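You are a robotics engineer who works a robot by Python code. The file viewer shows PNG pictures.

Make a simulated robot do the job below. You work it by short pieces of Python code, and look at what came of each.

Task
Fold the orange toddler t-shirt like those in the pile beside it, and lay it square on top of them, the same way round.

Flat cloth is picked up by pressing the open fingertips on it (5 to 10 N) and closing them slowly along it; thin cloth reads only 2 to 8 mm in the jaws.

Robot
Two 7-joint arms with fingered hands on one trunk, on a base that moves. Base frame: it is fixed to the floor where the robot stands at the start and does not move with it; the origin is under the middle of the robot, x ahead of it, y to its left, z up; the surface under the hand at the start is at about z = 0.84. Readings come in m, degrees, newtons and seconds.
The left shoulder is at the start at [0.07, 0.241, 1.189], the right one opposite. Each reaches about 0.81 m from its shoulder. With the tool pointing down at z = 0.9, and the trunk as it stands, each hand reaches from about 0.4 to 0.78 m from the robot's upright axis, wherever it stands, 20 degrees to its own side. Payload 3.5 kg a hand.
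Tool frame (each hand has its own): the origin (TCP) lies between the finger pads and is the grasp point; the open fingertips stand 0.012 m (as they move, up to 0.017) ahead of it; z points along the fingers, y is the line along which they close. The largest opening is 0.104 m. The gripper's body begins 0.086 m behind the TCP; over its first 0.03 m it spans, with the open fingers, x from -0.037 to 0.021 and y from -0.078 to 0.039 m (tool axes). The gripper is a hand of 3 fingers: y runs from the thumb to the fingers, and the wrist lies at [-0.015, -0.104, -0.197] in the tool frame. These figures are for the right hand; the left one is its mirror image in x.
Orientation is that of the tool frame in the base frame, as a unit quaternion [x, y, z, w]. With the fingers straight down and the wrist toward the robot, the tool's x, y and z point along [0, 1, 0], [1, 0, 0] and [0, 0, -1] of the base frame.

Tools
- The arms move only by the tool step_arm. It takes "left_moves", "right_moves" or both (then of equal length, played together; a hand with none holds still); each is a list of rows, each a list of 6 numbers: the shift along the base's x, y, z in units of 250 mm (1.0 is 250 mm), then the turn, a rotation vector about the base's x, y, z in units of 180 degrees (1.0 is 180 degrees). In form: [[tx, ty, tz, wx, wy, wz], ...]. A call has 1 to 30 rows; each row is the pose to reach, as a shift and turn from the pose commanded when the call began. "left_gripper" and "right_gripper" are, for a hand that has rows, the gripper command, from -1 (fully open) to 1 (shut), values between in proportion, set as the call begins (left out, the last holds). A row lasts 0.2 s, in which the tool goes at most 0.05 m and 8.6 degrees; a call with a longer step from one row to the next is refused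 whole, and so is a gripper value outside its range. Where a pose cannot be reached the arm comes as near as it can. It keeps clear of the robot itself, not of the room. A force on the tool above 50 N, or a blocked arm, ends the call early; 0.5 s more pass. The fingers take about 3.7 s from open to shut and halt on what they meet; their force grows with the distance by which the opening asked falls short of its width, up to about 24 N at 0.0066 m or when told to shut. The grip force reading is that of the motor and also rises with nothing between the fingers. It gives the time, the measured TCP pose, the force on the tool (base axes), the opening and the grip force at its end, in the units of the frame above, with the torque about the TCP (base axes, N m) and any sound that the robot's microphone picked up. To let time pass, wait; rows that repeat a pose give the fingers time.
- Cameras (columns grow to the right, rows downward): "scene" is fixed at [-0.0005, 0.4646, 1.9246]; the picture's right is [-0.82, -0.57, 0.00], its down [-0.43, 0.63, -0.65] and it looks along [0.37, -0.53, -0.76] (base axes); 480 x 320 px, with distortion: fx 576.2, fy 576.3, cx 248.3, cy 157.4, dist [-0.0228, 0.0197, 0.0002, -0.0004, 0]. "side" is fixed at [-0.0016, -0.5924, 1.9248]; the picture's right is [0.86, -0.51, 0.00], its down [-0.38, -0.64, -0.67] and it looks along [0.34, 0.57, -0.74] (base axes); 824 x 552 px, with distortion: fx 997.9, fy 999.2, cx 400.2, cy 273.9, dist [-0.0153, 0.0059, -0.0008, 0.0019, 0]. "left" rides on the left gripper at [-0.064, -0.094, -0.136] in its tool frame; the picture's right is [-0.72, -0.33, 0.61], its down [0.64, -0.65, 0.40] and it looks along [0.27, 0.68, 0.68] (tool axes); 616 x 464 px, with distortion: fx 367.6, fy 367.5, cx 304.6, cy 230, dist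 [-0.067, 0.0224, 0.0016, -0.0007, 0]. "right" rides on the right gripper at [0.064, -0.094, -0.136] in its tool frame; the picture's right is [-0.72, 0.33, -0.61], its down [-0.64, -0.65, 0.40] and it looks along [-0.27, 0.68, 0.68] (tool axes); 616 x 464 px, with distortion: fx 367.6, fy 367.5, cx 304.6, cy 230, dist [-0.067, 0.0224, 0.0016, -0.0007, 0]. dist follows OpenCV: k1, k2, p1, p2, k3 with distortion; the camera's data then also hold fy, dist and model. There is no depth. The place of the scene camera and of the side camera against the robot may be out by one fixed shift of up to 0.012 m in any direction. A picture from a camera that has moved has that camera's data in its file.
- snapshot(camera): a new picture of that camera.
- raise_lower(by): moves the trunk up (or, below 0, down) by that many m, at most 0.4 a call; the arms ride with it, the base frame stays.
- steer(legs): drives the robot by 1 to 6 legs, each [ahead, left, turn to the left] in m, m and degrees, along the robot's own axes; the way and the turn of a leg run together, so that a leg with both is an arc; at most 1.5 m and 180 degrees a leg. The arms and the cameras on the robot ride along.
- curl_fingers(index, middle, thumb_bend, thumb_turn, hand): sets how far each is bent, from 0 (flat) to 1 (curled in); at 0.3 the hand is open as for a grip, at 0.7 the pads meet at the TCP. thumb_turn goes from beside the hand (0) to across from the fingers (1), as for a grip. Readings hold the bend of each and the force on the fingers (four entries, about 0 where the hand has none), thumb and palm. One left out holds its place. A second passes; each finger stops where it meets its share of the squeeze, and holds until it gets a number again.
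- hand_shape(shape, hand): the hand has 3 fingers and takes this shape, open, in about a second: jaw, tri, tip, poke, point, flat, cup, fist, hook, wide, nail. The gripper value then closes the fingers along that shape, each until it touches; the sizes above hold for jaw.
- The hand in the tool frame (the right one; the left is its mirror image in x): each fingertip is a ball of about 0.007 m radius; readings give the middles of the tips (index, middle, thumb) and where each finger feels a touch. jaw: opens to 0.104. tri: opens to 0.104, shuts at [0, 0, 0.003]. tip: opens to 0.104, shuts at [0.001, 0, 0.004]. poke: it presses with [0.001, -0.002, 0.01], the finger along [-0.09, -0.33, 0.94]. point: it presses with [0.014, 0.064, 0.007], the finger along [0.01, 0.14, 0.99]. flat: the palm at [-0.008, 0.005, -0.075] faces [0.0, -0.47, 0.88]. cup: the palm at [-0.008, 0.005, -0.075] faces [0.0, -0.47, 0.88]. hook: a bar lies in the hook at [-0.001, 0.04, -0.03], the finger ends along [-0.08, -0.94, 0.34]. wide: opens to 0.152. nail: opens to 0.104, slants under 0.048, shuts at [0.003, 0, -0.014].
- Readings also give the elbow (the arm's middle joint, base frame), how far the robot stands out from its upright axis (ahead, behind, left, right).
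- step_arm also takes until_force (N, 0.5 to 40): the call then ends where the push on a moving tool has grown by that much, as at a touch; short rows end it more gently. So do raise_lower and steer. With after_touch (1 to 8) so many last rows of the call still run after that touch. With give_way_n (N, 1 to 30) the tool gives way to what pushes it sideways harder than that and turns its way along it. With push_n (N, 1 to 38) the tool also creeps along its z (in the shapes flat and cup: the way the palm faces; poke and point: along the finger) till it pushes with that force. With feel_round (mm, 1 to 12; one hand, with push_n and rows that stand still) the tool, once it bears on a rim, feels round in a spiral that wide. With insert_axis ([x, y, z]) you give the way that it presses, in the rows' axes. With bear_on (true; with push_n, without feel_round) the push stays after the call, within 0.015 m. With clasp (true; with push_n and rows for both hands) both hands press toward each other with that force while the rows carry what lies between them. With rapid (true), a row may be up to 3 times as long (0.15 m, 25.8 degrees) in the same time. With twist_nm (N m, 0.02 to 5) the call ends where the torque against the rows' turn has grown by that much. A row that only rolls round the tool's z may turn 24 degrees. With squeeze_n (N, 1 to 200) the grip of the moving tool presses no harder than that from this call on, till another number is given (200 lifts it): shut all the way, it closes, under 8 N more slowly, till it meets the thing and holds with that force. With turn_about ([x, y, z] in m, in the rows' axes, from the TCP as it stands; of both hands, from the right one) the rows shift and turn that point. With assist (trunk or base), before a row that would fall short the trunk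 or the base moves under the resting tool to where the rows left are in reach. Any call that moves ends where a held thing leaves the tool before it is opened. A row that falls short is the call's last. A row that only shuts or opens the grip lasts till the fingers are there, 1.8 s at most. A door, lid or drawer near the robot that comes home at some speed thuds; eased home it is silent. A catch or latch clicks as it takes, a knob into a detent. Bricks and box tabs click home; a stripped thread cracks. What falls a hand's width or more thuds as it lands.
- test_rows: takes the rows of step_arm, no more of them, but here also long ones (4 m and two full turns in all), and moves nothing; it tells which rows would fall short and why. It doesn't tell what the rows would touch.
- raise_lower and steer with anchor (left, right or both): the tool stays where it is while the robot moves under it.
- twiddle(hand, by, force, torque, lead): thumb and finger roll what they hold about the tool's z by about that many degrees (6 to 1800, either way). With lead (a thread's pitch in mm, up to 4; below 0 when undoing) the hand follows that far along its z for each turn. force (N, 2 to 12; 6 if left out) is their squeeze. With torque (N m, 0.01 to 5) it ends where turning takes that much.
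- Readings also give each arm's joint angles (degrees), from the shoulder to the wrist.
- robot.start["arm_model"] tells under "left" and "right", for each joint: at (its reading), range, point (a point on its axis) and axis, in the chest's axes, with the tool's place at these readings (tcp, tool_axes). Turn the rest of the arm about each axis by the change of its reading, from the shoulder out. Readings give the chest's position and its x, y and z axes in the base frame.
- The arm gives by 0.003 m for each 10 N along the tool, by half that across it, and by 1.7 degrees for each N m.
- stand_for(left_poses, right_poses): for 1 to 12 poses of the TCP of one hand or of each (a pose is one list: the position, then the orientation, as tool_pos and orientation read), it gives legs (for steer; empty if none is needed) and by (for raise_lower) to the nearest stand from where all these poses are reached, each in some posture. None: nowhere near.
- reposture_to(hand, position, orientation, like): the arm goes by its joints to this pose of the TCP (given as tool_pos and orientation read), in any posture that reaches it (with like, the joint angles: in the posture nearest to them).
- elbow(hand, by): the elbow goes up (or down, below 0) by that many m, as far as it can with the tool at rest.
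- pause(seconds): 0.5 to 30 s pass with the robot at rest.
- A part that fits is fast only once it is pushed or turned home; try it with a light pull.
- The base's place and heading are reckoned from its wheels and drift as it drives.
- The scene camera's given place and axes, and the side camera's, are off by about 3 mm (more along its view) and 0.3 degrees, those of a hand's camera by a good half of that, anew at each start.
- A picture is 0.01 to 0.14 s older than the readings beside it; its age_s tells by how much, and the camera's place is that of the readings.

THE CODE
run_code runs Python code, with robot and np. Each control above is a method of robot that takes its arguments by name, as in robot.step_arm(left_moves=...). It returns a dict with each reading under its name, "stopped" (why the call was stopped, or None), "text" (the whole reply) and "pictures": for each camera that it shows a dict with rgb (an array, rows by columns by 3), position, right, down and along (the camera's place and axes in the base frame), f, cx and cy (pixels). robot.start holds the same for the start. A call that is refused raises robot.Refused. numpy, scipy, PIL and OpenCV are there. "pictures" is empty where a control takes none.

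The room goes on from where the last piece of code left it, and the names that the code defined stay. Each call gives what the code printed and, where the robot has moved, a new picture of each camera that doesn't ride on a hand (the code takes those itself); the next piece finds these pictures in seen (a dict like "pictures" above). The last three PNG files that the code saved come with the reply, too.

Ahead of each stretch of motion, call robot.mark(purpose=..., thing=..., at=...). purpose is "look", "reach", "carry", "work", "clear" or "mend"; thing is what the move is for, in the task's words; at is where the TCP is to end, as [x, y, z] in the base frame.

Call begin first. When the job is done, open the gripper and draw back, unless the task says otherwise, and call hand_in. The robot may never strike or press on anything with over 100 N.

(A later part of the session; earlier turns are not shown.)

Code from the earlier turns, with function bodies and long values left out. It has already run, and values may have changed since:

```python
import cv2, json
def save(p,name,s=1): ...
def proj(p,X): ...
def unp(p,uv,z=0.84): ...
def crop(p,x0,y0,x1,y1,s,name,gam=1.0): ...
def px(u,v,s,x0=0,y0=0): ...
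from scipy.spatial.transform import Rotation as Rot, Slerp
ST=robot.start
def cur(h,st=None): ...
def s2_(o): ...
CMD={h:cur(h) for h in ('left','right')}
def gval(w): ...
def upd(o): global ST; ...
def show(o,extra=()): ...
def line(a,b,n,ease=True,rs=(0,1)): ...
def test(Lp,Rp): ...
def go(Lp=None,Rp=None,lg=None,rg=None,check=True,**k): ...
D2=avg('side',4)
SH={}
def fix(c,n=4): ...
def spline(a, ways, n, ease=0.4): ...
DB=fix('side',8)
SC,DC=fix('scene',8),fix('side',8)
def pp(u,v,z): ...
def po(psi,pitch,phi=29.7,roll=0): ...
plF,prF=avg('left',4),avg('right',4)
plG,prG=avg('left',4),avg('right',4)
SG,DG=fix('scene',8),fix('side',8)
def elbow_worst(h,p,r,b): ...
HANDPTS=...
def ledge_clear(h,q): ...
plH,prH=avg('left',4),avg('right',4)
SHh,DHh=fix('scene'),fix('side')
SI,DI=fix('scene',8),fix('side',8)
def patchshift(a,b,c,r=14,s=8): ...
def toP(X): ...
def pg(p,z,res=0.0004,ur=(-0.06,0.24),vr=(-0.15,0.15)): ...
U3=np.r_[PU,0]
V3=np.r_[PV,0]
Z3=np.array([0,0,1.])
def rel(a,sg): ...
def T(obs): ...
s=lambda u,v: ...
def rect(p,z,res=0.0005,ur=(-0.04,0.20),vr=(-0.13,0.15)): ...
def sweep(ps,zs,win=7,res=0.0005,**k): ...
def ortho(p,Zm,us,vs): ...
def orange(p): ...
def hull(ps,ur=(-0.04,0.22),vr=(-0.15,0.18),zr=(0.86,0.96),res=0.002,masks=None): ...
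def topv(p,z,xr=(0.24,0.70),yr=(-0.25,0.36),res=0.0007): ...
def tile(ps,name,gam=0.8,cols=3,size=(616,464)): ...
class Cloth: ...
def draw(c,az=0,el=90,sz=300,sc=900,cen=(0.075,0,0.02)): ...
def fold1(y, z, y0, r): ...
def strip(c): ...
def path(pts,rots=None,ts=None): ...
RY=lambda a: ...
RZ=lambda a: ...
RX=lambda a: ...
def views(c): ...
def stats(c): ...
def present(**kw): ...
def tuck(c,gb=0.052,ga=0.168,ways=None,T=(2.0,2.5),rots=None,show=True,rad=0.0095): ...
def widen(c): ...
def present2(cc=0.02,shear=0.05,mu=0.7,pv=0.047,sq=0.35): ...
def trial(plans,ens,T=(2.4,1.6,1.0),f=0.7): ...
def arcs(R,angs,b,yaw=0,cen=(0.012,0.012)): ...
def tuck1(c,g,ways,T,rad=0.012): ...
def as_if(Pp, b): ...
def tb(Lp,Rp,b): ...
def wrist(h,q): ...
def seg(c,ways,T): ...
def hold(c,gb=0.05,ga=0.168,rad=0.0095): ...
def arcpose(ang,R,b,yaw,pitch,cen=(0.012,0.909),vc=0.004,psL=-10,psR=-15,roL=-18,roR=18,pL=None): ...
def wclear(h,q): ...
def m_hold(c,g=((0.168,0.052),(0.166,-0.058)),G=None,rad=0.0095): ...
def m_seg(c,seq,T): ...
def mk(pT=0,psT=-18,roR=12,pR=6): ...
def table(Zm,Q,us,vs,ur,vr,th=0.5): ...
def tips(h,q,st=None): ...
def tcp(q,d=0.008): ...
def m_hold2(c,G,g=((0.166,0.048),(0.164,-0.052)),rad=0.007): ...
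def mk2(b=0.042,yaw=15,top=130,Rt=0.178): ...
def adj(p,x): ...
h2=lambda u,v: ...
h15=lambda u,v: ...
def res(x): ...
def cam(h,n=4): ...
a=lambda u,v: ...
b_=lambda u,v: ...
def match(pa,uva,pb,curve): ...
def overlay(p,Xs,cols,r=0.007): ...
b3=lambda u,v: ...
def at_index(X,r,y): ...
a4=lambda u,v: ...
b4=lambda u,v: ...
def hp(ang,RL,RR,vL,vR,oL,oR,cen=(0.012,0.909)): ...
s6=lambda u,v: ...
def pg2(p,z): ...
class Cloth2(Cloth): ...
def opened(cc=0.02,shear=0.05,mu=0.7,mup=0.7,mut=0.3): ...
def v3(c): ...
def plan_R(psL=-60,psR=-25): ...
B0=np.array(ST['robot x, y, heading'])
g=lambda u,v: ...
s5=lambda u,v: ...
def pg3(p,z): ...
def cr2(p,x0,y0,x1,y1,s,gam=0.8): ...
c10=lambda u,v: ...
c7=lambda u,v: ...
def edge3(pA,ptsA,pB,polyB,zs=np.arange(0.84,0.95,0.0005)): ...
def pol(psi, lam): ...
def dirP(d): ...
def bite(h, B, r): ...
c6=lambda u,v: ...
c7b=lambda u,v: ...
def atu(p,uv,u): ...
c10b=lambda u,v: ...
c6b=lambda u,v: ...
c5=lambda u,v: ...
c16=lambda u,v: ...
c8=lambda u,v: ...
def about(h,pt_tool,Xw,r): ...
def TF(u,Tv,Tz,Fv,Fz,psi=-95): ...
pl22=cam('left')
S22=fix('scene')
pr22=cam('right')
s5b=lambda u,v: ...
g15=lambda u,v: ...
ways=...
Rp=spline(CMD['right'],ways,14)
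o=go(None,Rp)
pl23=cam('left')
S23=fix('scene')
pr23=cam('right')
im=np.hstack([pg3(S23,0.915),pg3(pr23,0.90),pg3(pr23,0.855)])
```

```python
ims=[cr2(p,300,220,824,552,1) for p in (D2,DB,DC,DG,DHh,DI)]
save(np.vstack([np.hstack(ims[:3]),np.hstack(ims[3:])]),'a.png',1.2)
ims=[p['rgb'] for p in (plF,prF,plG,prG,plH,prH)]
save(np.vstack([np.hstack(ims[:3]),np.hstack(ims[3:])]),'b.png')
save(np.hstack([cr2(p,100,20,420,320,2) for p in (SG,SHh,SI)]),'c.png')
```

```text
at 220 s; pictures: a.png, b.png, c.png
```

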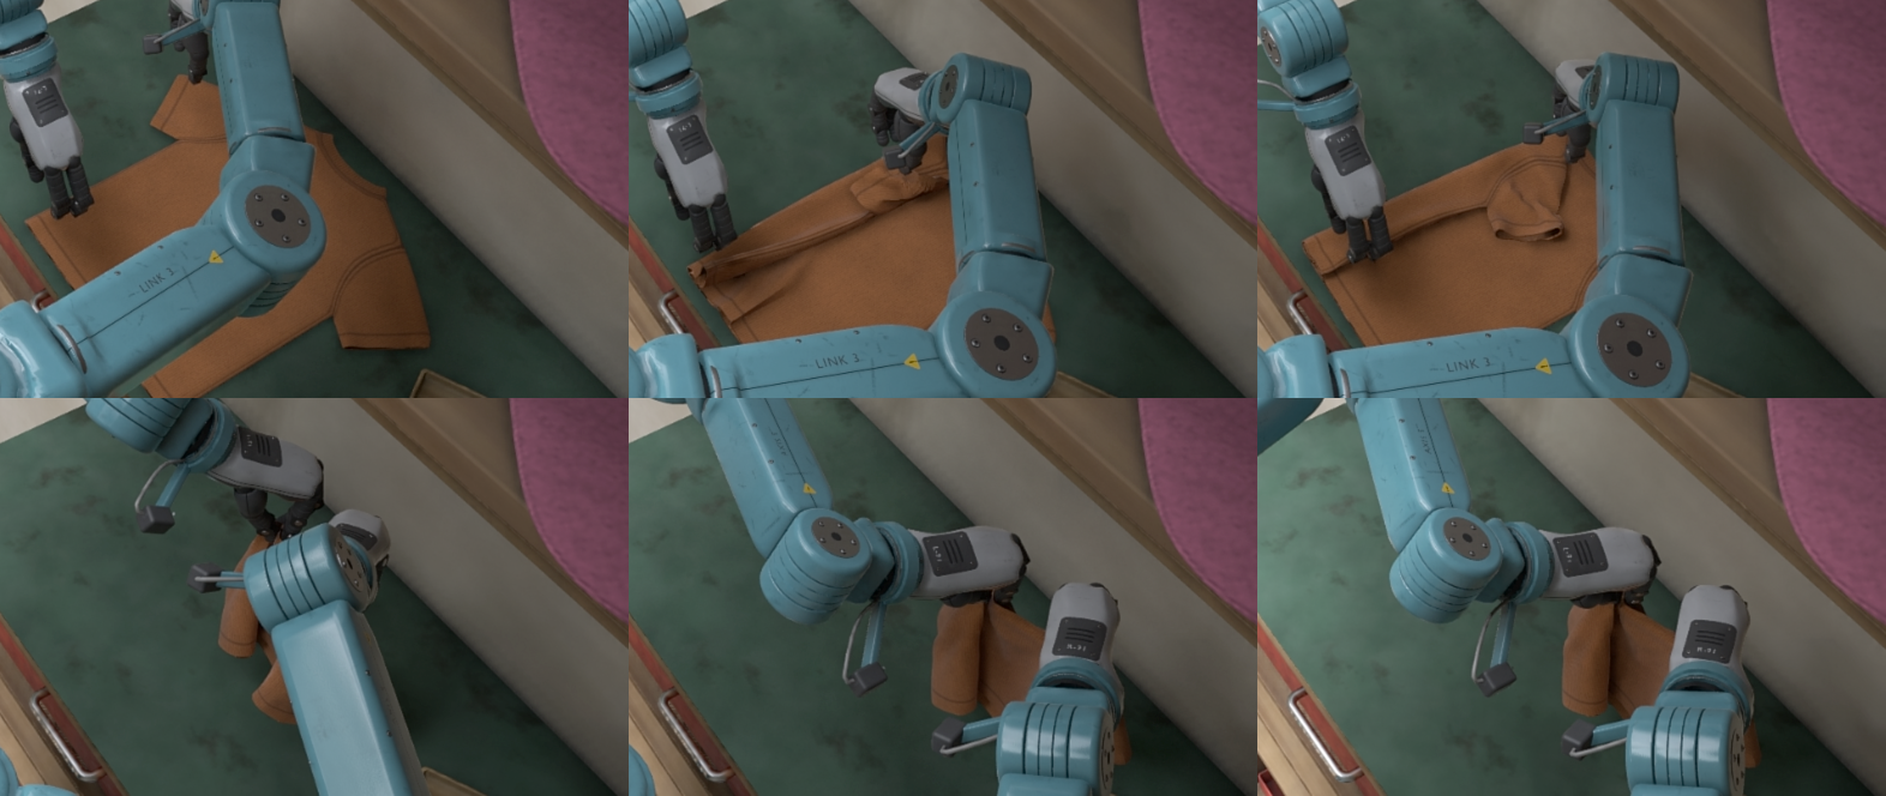

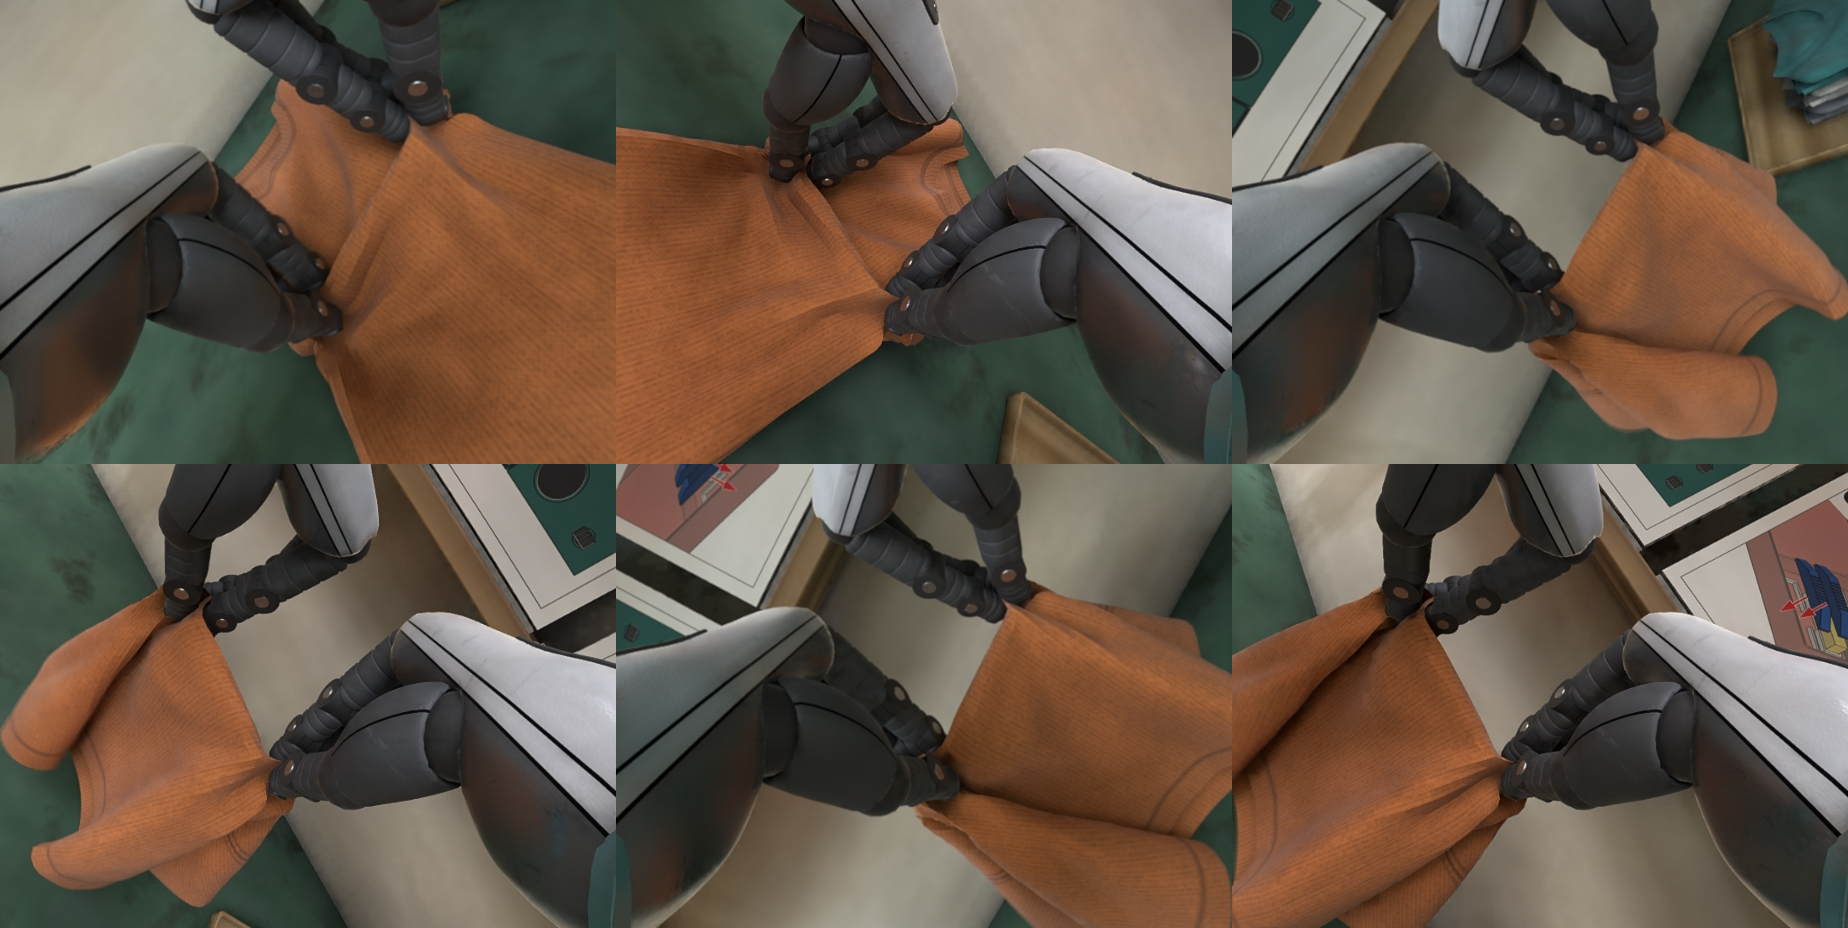

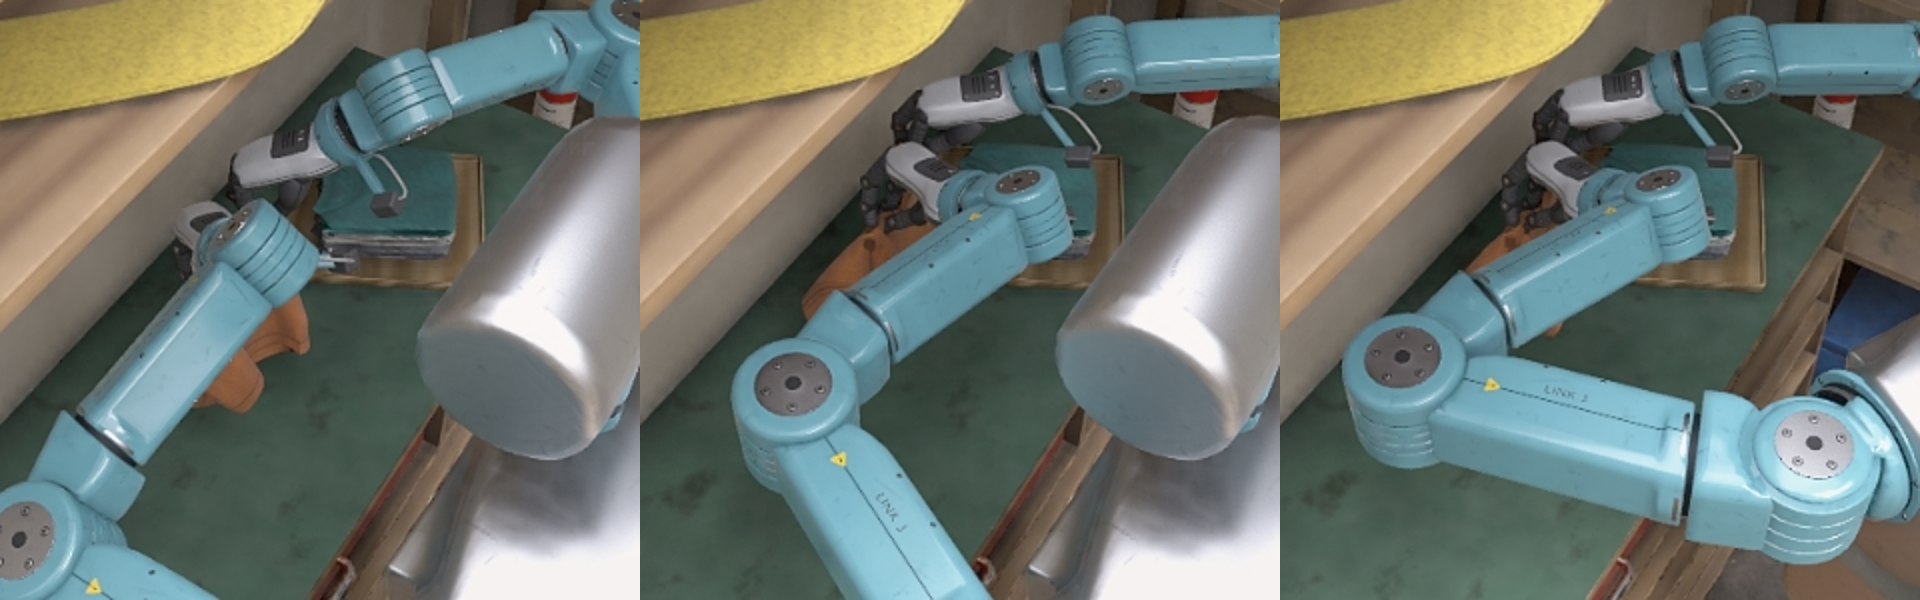

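```python
c4=lambda u,v: px(u,v,4,260,0)
crop(S23,262,76,322,116,16,'a.png',0.8); crop(pl23,265,150,345,220,14,'b.png',0.8)
print(T([(S23,s5b(263,222)),(pl23,c4(57,720))]))
for psi in (60,45,30,-30,-45):
    for lam in (15,30,40):
        r=pol(psi,lam); q=bite('right',pp(0.122,-0.062,0.922),r); pre=(q[0]-U3*0.03-V3*0.02+Z3*0.03,r)
        Rp=spline(CMD['right'],[(pp(-0.065,-0.02,0.965),po(25,3)),pre],14)+line(pre,q,3)
        print(psi,lam,s2_(test(None,Rp))[1],np.round(wrist('right',q),3),round(ledge_clear('right',q),3),np.round(elbow_worst('right',q[0],r,(*B0[:3],0))[0],3))
```

```text
(array([ 0.1351, -0.0651,  0.9316]), array([0.0007, 0.0007]))
60 15 r:row 10, 11, 12, 13, 14, 15, 16, 17 (row 10: the arm is stretched; short b [ 0.559 -0.618  1.089] 0.08 [ 0.248 -0.516  1.138]
60 30 r:row 10, 11, 12, 13, 14, 15, 16, 17 (row 10: the arm is stretched; short b [ 0.559 -0.656  1.044] 0.096 [ 0.247 -0.536  1.115]
60 40 r:row 10, 11, 12, 13, 14, 15, 16, 17 (row 10: the arm is stretched; short b [ 0.559 -0.674  1.009] 0.111 [ 0.247 -0.545  1.097]
45 15 r:row 11, 12, 13, 14, 15, 16, 17 (row 11: the arm is stretched; short by 0. [ 0.519 -0.616  1.089] 0.083 [ 0.228 -0.516  1.138]
45 30 r:row 11, 12, 13, 14, 15, 16, 17 (row 11: the arm is stretched; short by 0. [ 0.509 -0.653  1.044] 0.101 [ 0.223 -0.535  1.115]
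45 40 r:row 11, 12, 13, 14, 15, 16, 17 (row 11: the arm is stretched; short by 0. [ 0.504 -0.671  1.009] 0.114 [ 0.22  -0.544  1.097]
30 15 r:row 13, 14, 15, 16, 17 (row 13: the arm is stretched; short by 0.008 m an [ 0.481 -0.605  1.089] 0.087 [ 0.21  -0.51   1.138]
30 30 r:row 13, 14, 15, 16, 17 (row 13: the arm is stretched; short by 0.01 m and [ 0.462 -0.637  1.044] 0.108 [ 0.2   -0.527  1.114]
30 40 r:row 13, 14, 15, 16, 17 (row 13: the arm is stretched; short by 0.016 m an [ 0.452 -0.653  1.009] 0.118 [ 0.195 -0.535  1.096]
-30 15 r:row 15, 16, 17 (row 15: joint 5, 7 at its end; short by 0.015 m and 1.0 d [ 0.392 -0.48   1.089] 0.107 [ 0.146 -0.602  1.141]
-30 30 r:ok [ 0.354 -0.479  1.044] 0.123 [ 0.125 -0.62   1.121]
-30 40 r:ok [ 0.336 -0.479  1.009] 0.14 [ 0.115 -0.622  1.105]
-45 15 r:row 11, 12, 13, 14, 15, 16, 17 (row 11: joint 5, 7 at its end; short by 0 [ 0.394 -0.44   1.089] 0.105 [ 0.16  -0.585  1.139]
-45 30 r:row 12, 13, 14, 15, 16, 17 (row 12: joint 5, 7 at its end; short by 0.02  [ 0.357 -0.43   1.044] 0.119 [ 0.144 -0.596  1.115]
-45 40 r:ok [ 0.34  -0.425  1.009] 0.135 [ 0.137 -0.597  1.096]
at 220 s; pictures: scene, side, a.png, b.png
```

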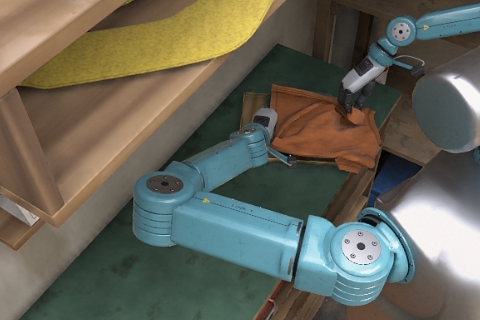

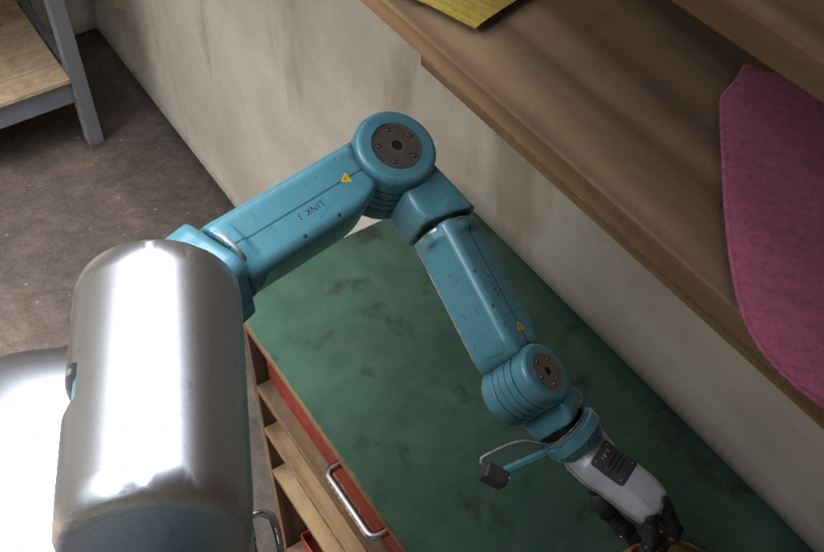

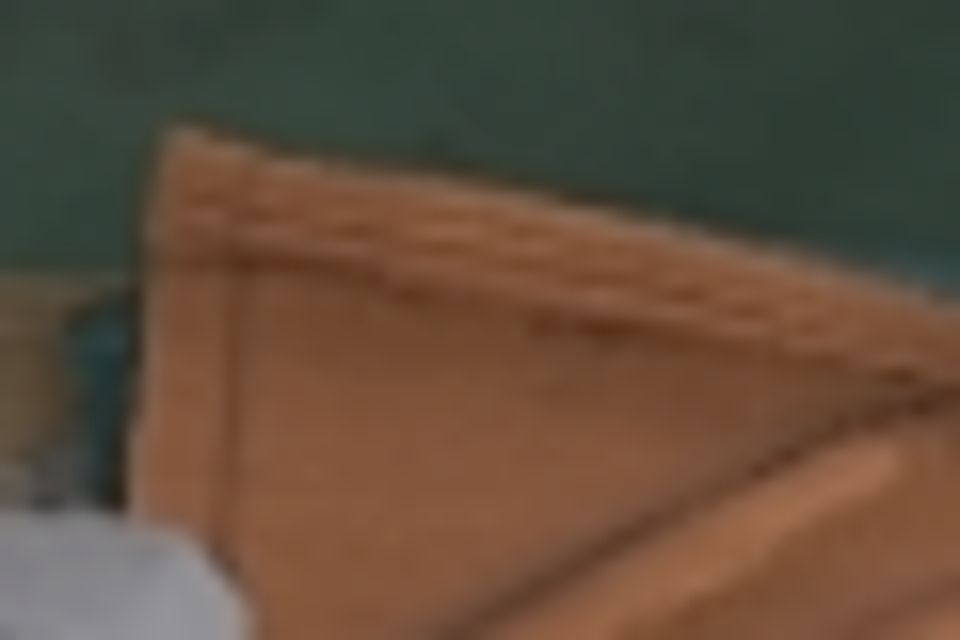

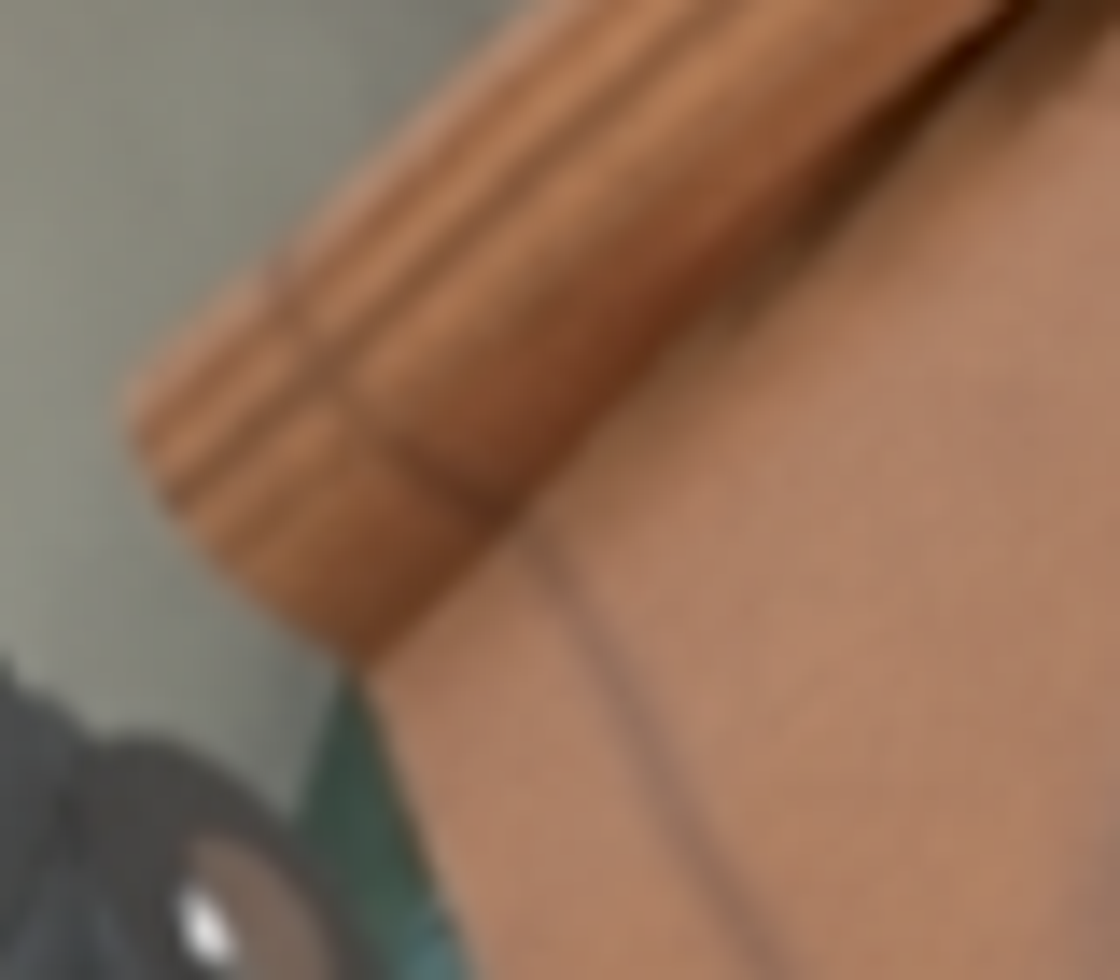

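```python
Dst=dict(robot.start['pictures']['side']); Dst['position']=np.array(Dst['position'])+SH['side']
Sst=dict(robot.start['pictures']['scene']); Sst['position']=np.array(Sst['position'])+SH['scene']
def tg(p,z=0.845,res=0.0008,xr=(0.20,0.72),yr=(-0.40,0.45),gam=0.7):
    xs=np.arange(xr[1],xr[0],-res); ys=np.arange(yr[1],yr[0],-res); Y,X=np.meshgrid(ys,xs)
    uv=proj(p,np.c_[X.ravel(),Y.ravel(),np.full(X.size,z)]).astype(np.float32)
    im=np.ascontiguousarray(cv2.remap(p['rgb'],uv[:,0].reshape(X.shape),uv[:,1].reshape(X.shape),cv2.INTER_CUBIC))
    im=(255*(im/255.)**gam).astype(np.uint8); ov=im.copy()
    gx=[x for x in np.arange(0.1,0.8,0.05) if xr[0]<x<xr[1]]; gy=[y for y in np.arange(-0.6,0.6,0.05) if yr[0]<y<yr[1]]
    for x in gx: r=int(round((xr[1]-x)/res)); cv2.line(ov,(0,r),(im.shape[1],r),(255,255,255),1)
    for y in gy: c=int(round((yr[1]-y)/res)); cv2.line(ov,(c,0),(c,im.shape[0]),(255,255,255),1)
    im=cv2.addWeighted(ov,0.25,im,0.75,0)
    for x in gx: cv2.putText(im,'%.2f'%x,(0,int(round((xr[1]-x)/res))),0,0.45,(255,255,0),1)
    for y in gy: cv2.putText(im,'%.2f'%y,(int(round((yr[1]-y)/res))-15,14),0,0.45,(255,255,0),1)
    return im
D23=fix('side')
save(tg(Dst,0.841),'a.png'); save(tg(D23,0.841),'b.png'); save(tg(S23,0.841),'c.png')
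print(B0, HANDPTS)
```

```text
[ -0.0517  -0.1599 -23.1   ] [[-0.03   0.012  0.   ]
 [-0.03   0.032 -0.035]
 [-0.03   0.05  -0.07 ]
 [-0.03   0.04  -0.09 ]
 [-0.03   0.039 -0.116]
 [-0.03   0.    -0.15 ]
 [ 0.022  0.012  0.   ]
 [ 0.022  0.032 -0.035]
 [ 0.022  0.05  -0.07 ]
 [ 0.022  0.04  -0.09 ]
 [ 0.022  0.039 -0.116]
 [ 0.022  0.    -0.15 ]]
at 220 s; pictures: a.png, b.png, c.png
```

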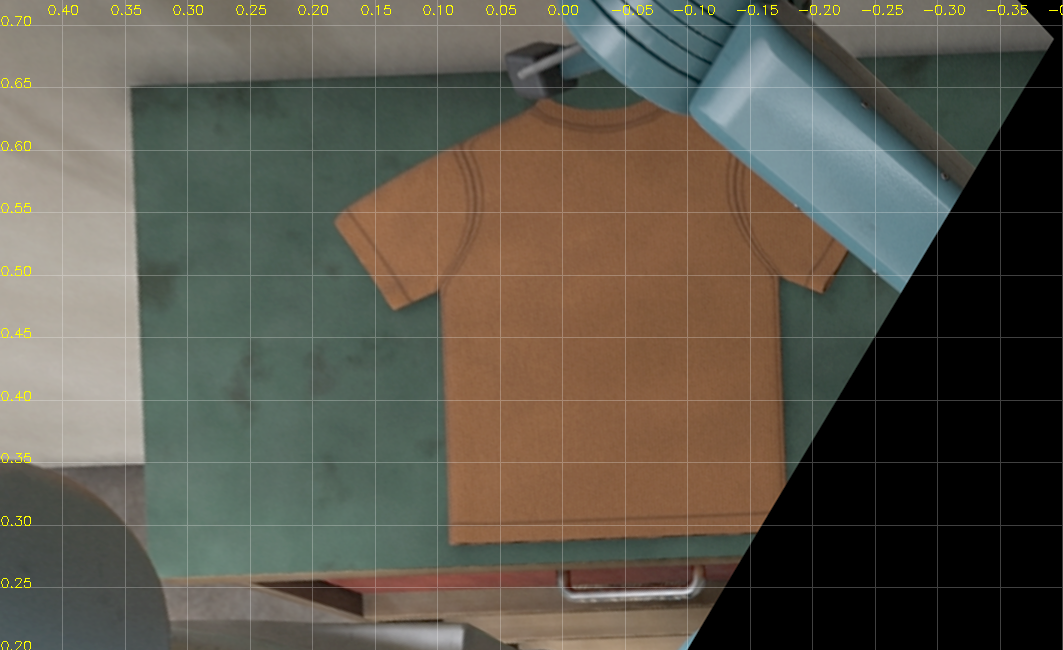

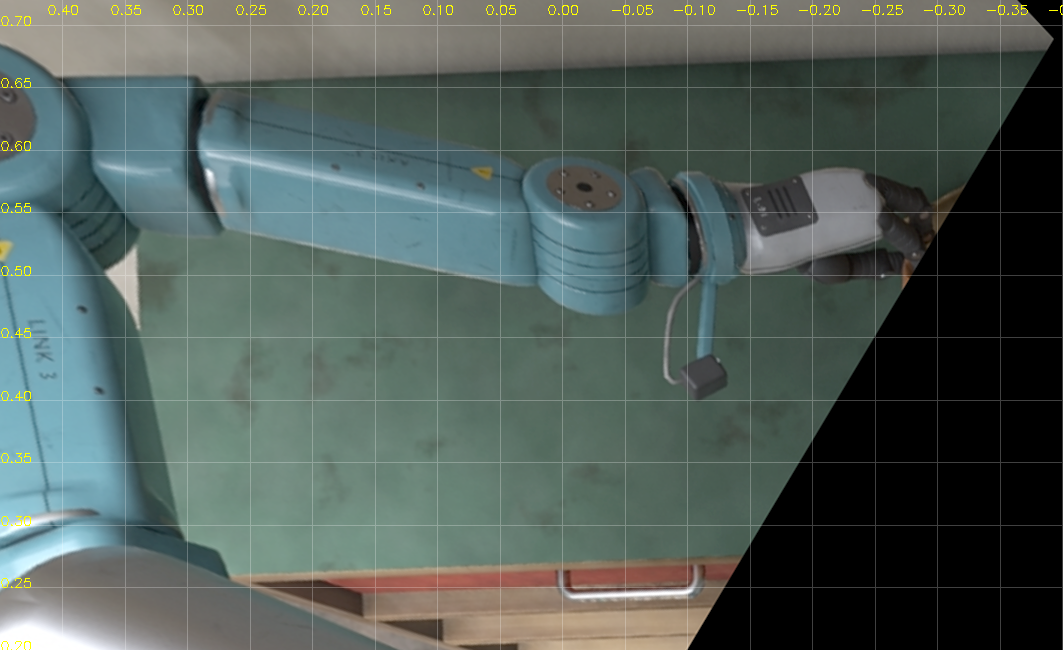

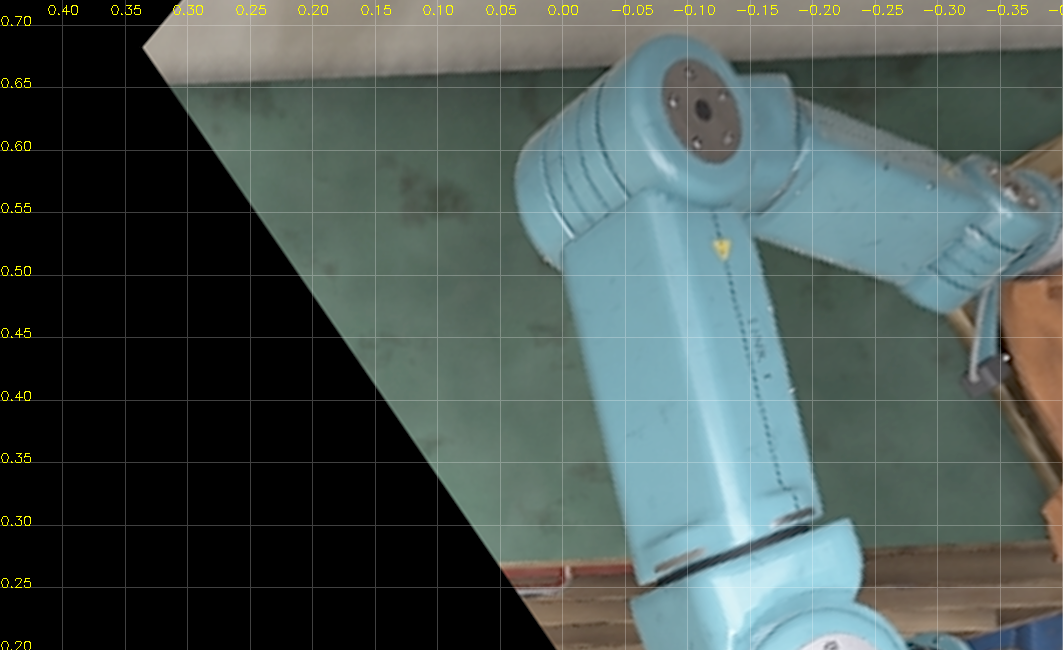

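```python
B0=np.array(ST['robot x, y, heading'],float); print(B0)
for b in [(-0.02,-0.17,-3),(-0.01,-0.19,-3),(-0.01,-0.17,5),(0.0,-0.21,-8)]:
  for psi,lam in ((60,12),(70,12),(50,15)):
    r=pol(psi,lam); q=bite('right',pp(0.120,-0.060,0.922),r); pre=(q[0]+Z3*0.035,r)
    hv=(pp(0.06,-0.06,0.97),pol(40,12))
    Rp=[hv,pre,q]; Lp=[CMD['left']]*3
    print(b,psi,lam,s2_(tb(Lp,Rp,b)),np.round(wrist('right',q),3),round(wclear('right',pre),3),round(ledge_clear('right',pre),3),np.round(elbow_worst('right',*hv,(*b,0))[0],3))
print(s2_(test(None,[(pp(-0.06,-0.02,0.97),po(25,3)),hv])))
```

```text
[ -0.0517  -0.1599 -23.2   ]
(-0.02, -0.17, -3) 60 12 ['l:ok', 'r:ok'] [ 0.556 -0.608  1.096] 0.04 0.045 [ 0.18  -0.68   1.173]
(-0.02, -0.17, -3) 70 12 ['l:ok', 'r:row 3 (row 3: the arm is stretched; short by 0.032 m and 0.0 degrees; the'] [ 0.581 -0.603  1.096] 0.023 0.043 [ 0.18  -0.68   1.173]
(-0.02, -0.17, -3) 50 15 ['l:ok', 'r:ok'] [ 0.529 -0.617  1.089] 0.067 0.049 [ 0.18  -0.68   1.173]
(-0.01, -0.19, -3) 60 12 ['l:ok', 'r:ok'] [ 0.556 -0.608  1.096] 0.04 0.045 [ 0.185 -0.703  1.173]
(-0.01, -0.19, -3) 70 12 ['l:ok', 'r:ok'] [ 0.581 -0.603  1.096] 0.023 0.043 [ 0.185 -0.703  1.173]
(-0.01, -0.19, -3) 50 15 ['l:ok', 'r:ok'] [ 0.529 -0.617  1.089] 0.067 0.049 [ 0.185 -0.703  1.173]
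(-0.01, -0.17, 5) 60 12 ['l:ok', 'r:ok'] [ 0.556 -0.608  1.096] 0.04 0.045 [ 0.182 -0.689  1.177]
(-0.01, -0.17, 5) 70 12 ['l:ok', 'r:ok'] [ 0.581 -0.603  1.096] 0.023 0.043 [ 0.182 -0.689  1.177]
(-0.01, -0.17, 5) 50 15 ['l:ok', 'r:ok'] [ 0.529 -0.617  1.089] 0.067 0.049 [ 0.182 -0.689  1.177]
(0.0, -0.21, -8) 60 12 ['l:ok', 'r:ok'] [ 0.556 -0.608  1.096] 0.04 0.045 [ 0.189 -0.718  1.172]
(0.0, -0.21, -8) 70 12 ['l:ok', 'r:ok'] [ 0.581 -0.603  1.096] 0.023 0.043 [ 0.189 -0.718  1.172]
(0.0, -0.21, -8) 50 15 ['l:ok', 'r:ok'] [ 0.529 -0.617  1.089] 0.067 0.049 [ 0.189 -0.718  1.172]
['l:ok', 'r:row 2 (row 2: the arm is stretched; short by 0.006 m and 1.0 degrees; the']
at 220 s; pictures: scene, side
```

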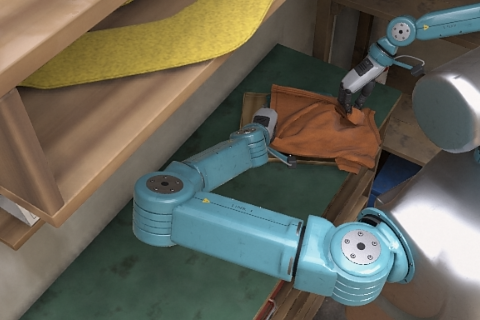

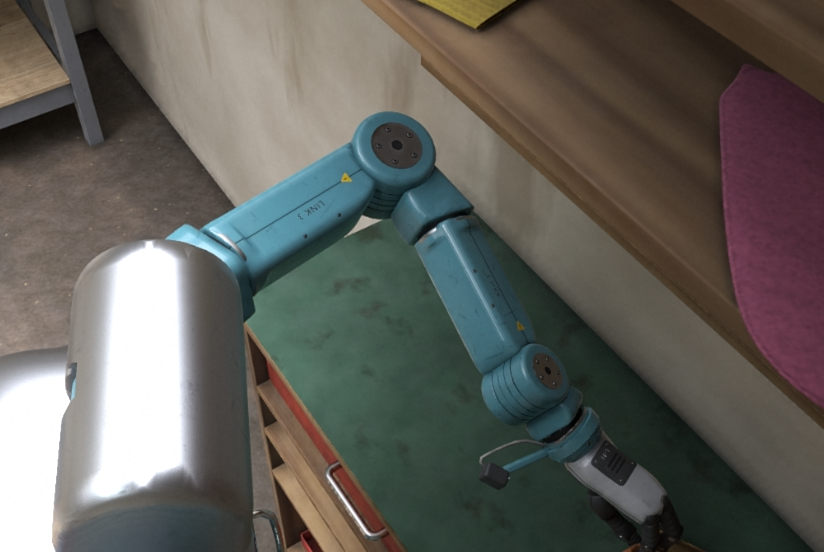

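```python
def lx(deg): return Rot.from_euler('y',-deg,degrees=True)   # lean toward the robot (-x)
hv=(pp(0.045,-0.05,0.97),lx(14)*po(40,0))
r0=CMD['right'][1]; p0=CMD['right'][0]
Rp=[(p0,r0)]*3+spline(CMD['right'],[(pp(-0.066,-0.012,0.945),r0),(pp(-0.035,-0.025,0.975),lx(6)*po(30,0)),hv],11)
print(s2_(test(None,Rp)))
rR=lx(14)*pol(56,6); qR=bite('right',pp(0.118,-0.060,0.919),rR)
for b in [(-0.02,-0.17,0)]:
    print(s2_(tb([CMD['left']]*3,[hv,(qR[0]+Z3*0.03,rR),qR],b)),np.round(wrist('right',qR),3),wclear('right',(qR[0]+Z3*0.03,rR)),ledge_clear('right',(qR[0]+Z3*0.03,rR)),np.round(elbow_worst('right',*hv,(*b,0))[0],3))
robot.mark(purpose='mend',thing='orange t-shirt: let go of the cuff and reach for the right hem corner',at=qR[0].tolist())
o=go(None,Rp,rg=gval(0.03)); show(o); print(o['right_elbow'])
pl24=cam('left'); S24=fix('scene'); pr24=cam('right')
save(np.hstack([pl24['rgb'],pr24['rgb']]),'a.png',1.5); crop(S24,220,40,420,220,5,'b.png',0.8)
```

```text
['l:ok', 'r:ok']
['l:ok', 'r:ok'] [ 0.5   -0.591  1.103] 0.09067386584621415 0.06984648532328859 [ 0.144 -0.699  1.181]
t 223.4 stopped None
left [0.4651, -0.2997, 0.9279] F [-0.5, -0.3, -0.7] open 0.0025 gf 24.1 ff [0.0, 0.0, 0.0, 0.1, 0.0, 0.0] tips [[-0.0082, 0.0044, 0.0026], [0.012, 0.008, 0.0035], [0.0043, -0.003, 0.0006]]
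right [0.4711, -0.4937, 0.9679] F [-0.1, 0.4, -0.6] open 0.031 gf 0.1 ff [0.0, 0.0, 0.0, 0.1, 0.0, 0.0] tips [[0.006, 0.0216, 0.0036], [-0.011, 0.0216, 0.0042], [-0.0003, -0.0228, 0.0033]]
[0.128, -0.62, 1.199]
at 223 s; pictures: scene, side, a.png, b.png
```

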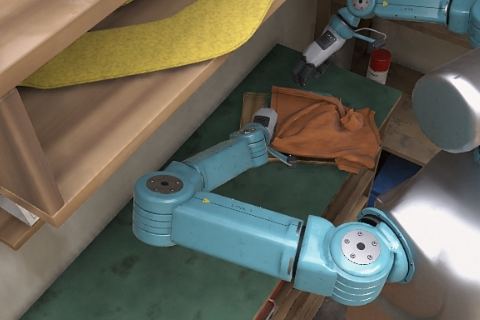

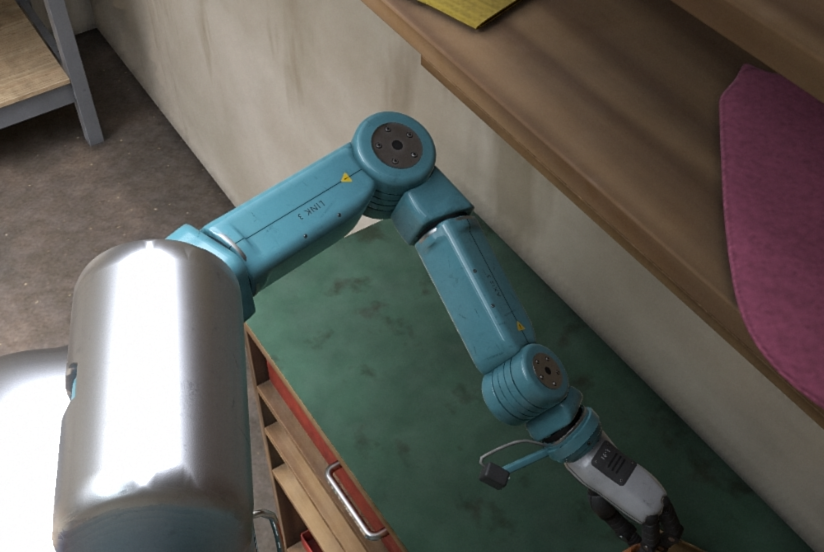

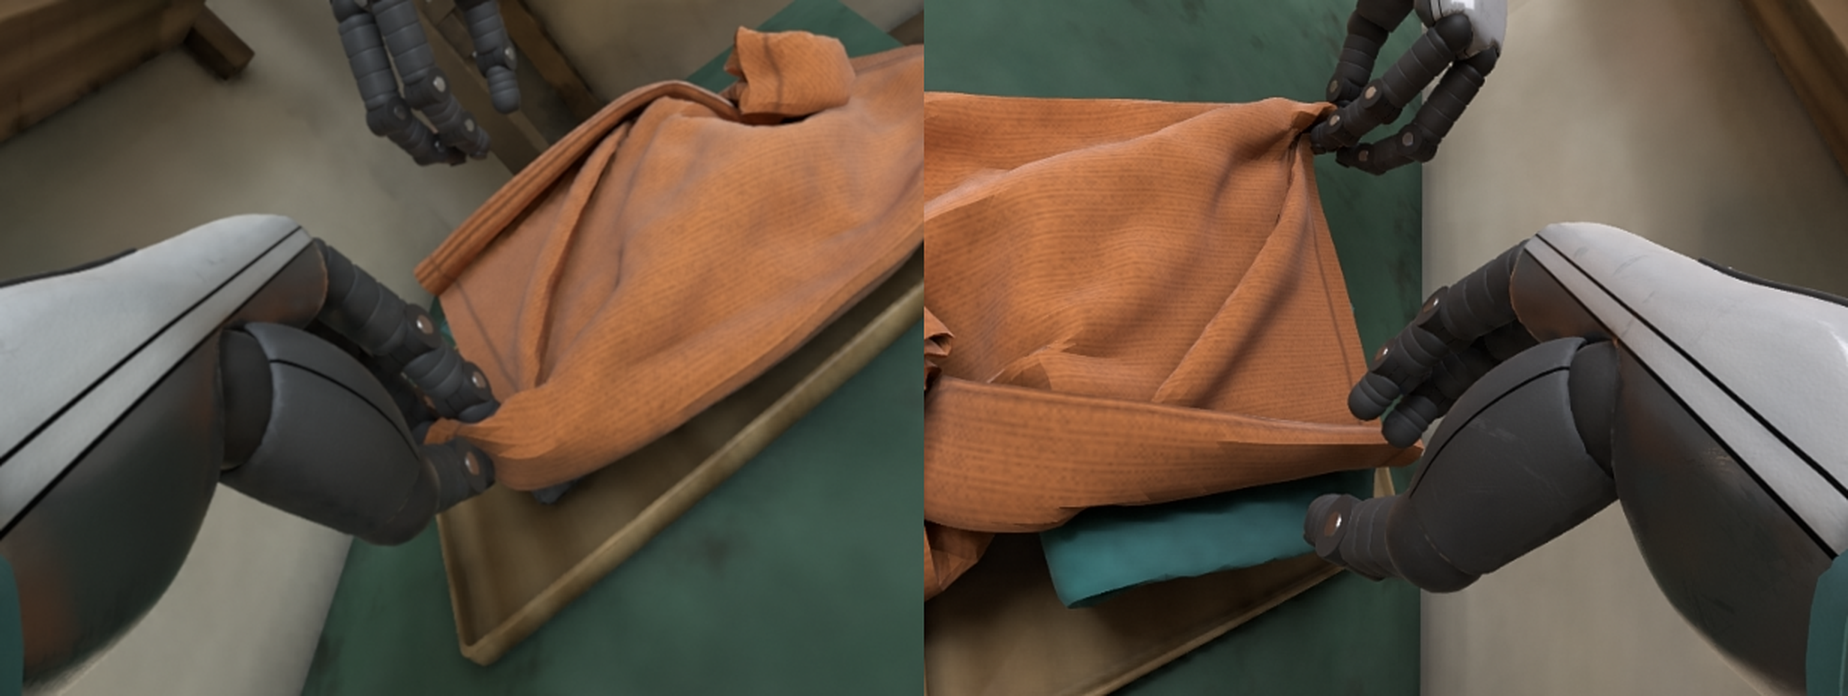

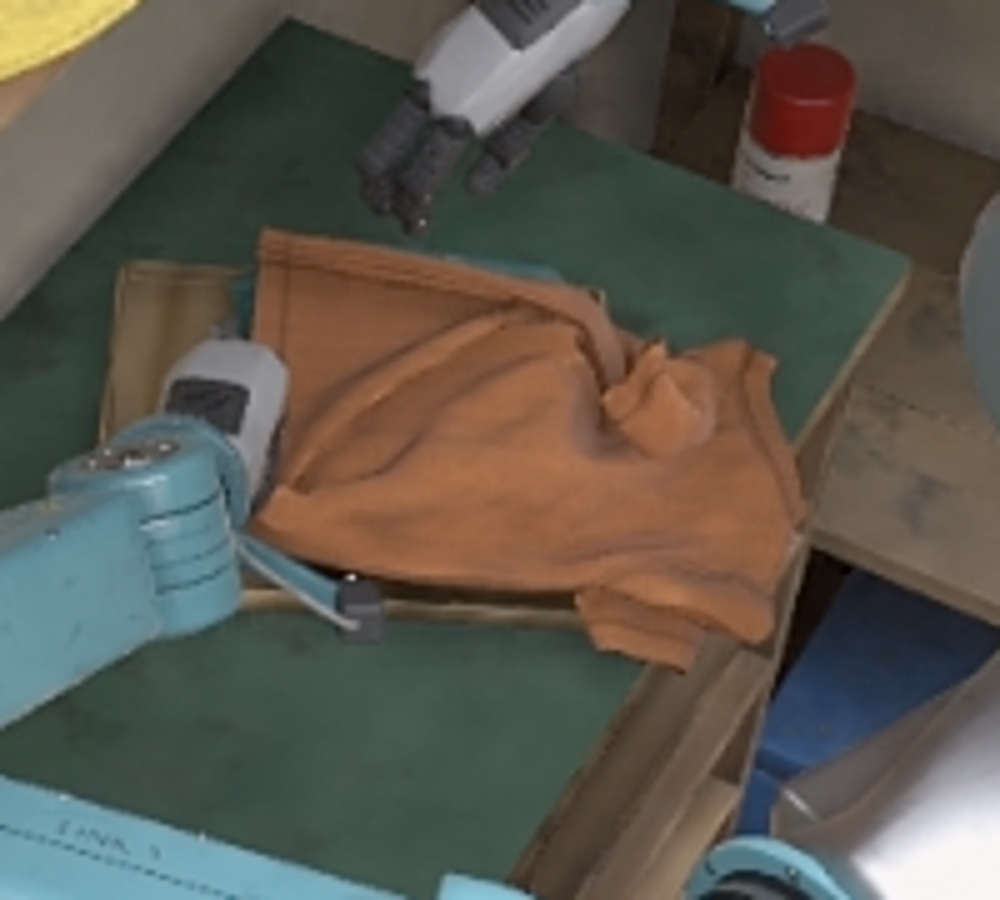

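```python
o=upd(robot.steer(legs=[[0.033,0.002,23.0]],anchor='both')); show(o); print(o['robot x, y, heading'],o['right_elbow'],o['left_elbow'],o['left_joint angles'],o['right_joint angles'])
B0=np.array(ST['robot x, y, heading'],float)
for h in ('left','right'): CMD[h]=cur(h)
pl25=cam('left'); S25=fix('scene'); pr25=cam('right')
save(np.hstack([pl25['rgb'],pr25['rgb']]),'a.png',1.5); crop(S25,220,40,420,220,5,'b.png',0.8)
```

```text
t 227.3 stopped None
left [0.4658, -0.3003, 0.9277] F [-0.6, -0.2, -1.4] open 0.0025 gf 24.3 ff [0.1, 0.0, 0.0, 0.0, 0.0, 0.0] tips [[-0.0082, 0.0044, 0.0026], [0.012, 0.008, 0.0035], [0.0043, -0.003, 0.0006]]
right [0.4719, -0.4954, 0.9674] F [-0.2, 0.1, -0.7] open 0.031 gf 0.0 ff [0.1, 0.0, 0.0, 0.1, 0.1, 0.0] tips [[0.006, 0.0216, 0.0036], [-0.011, 0.0216, 0.0042], [-0.0003, -0.0228, 0.0033]]
[-0.0249, -0.1553, -0.2] [0.144, -0.689, 1.207] [0.35, 0.101, 1.199] [102.1, 9.7, -116.6, 93.6, 32.6, -16.5, 68.7] [114.9, 75.3, -116.8, 102.5, -58.9, 43.5, 116.1]
at 227 s; pictures: scene, side, a.png, b.png
```

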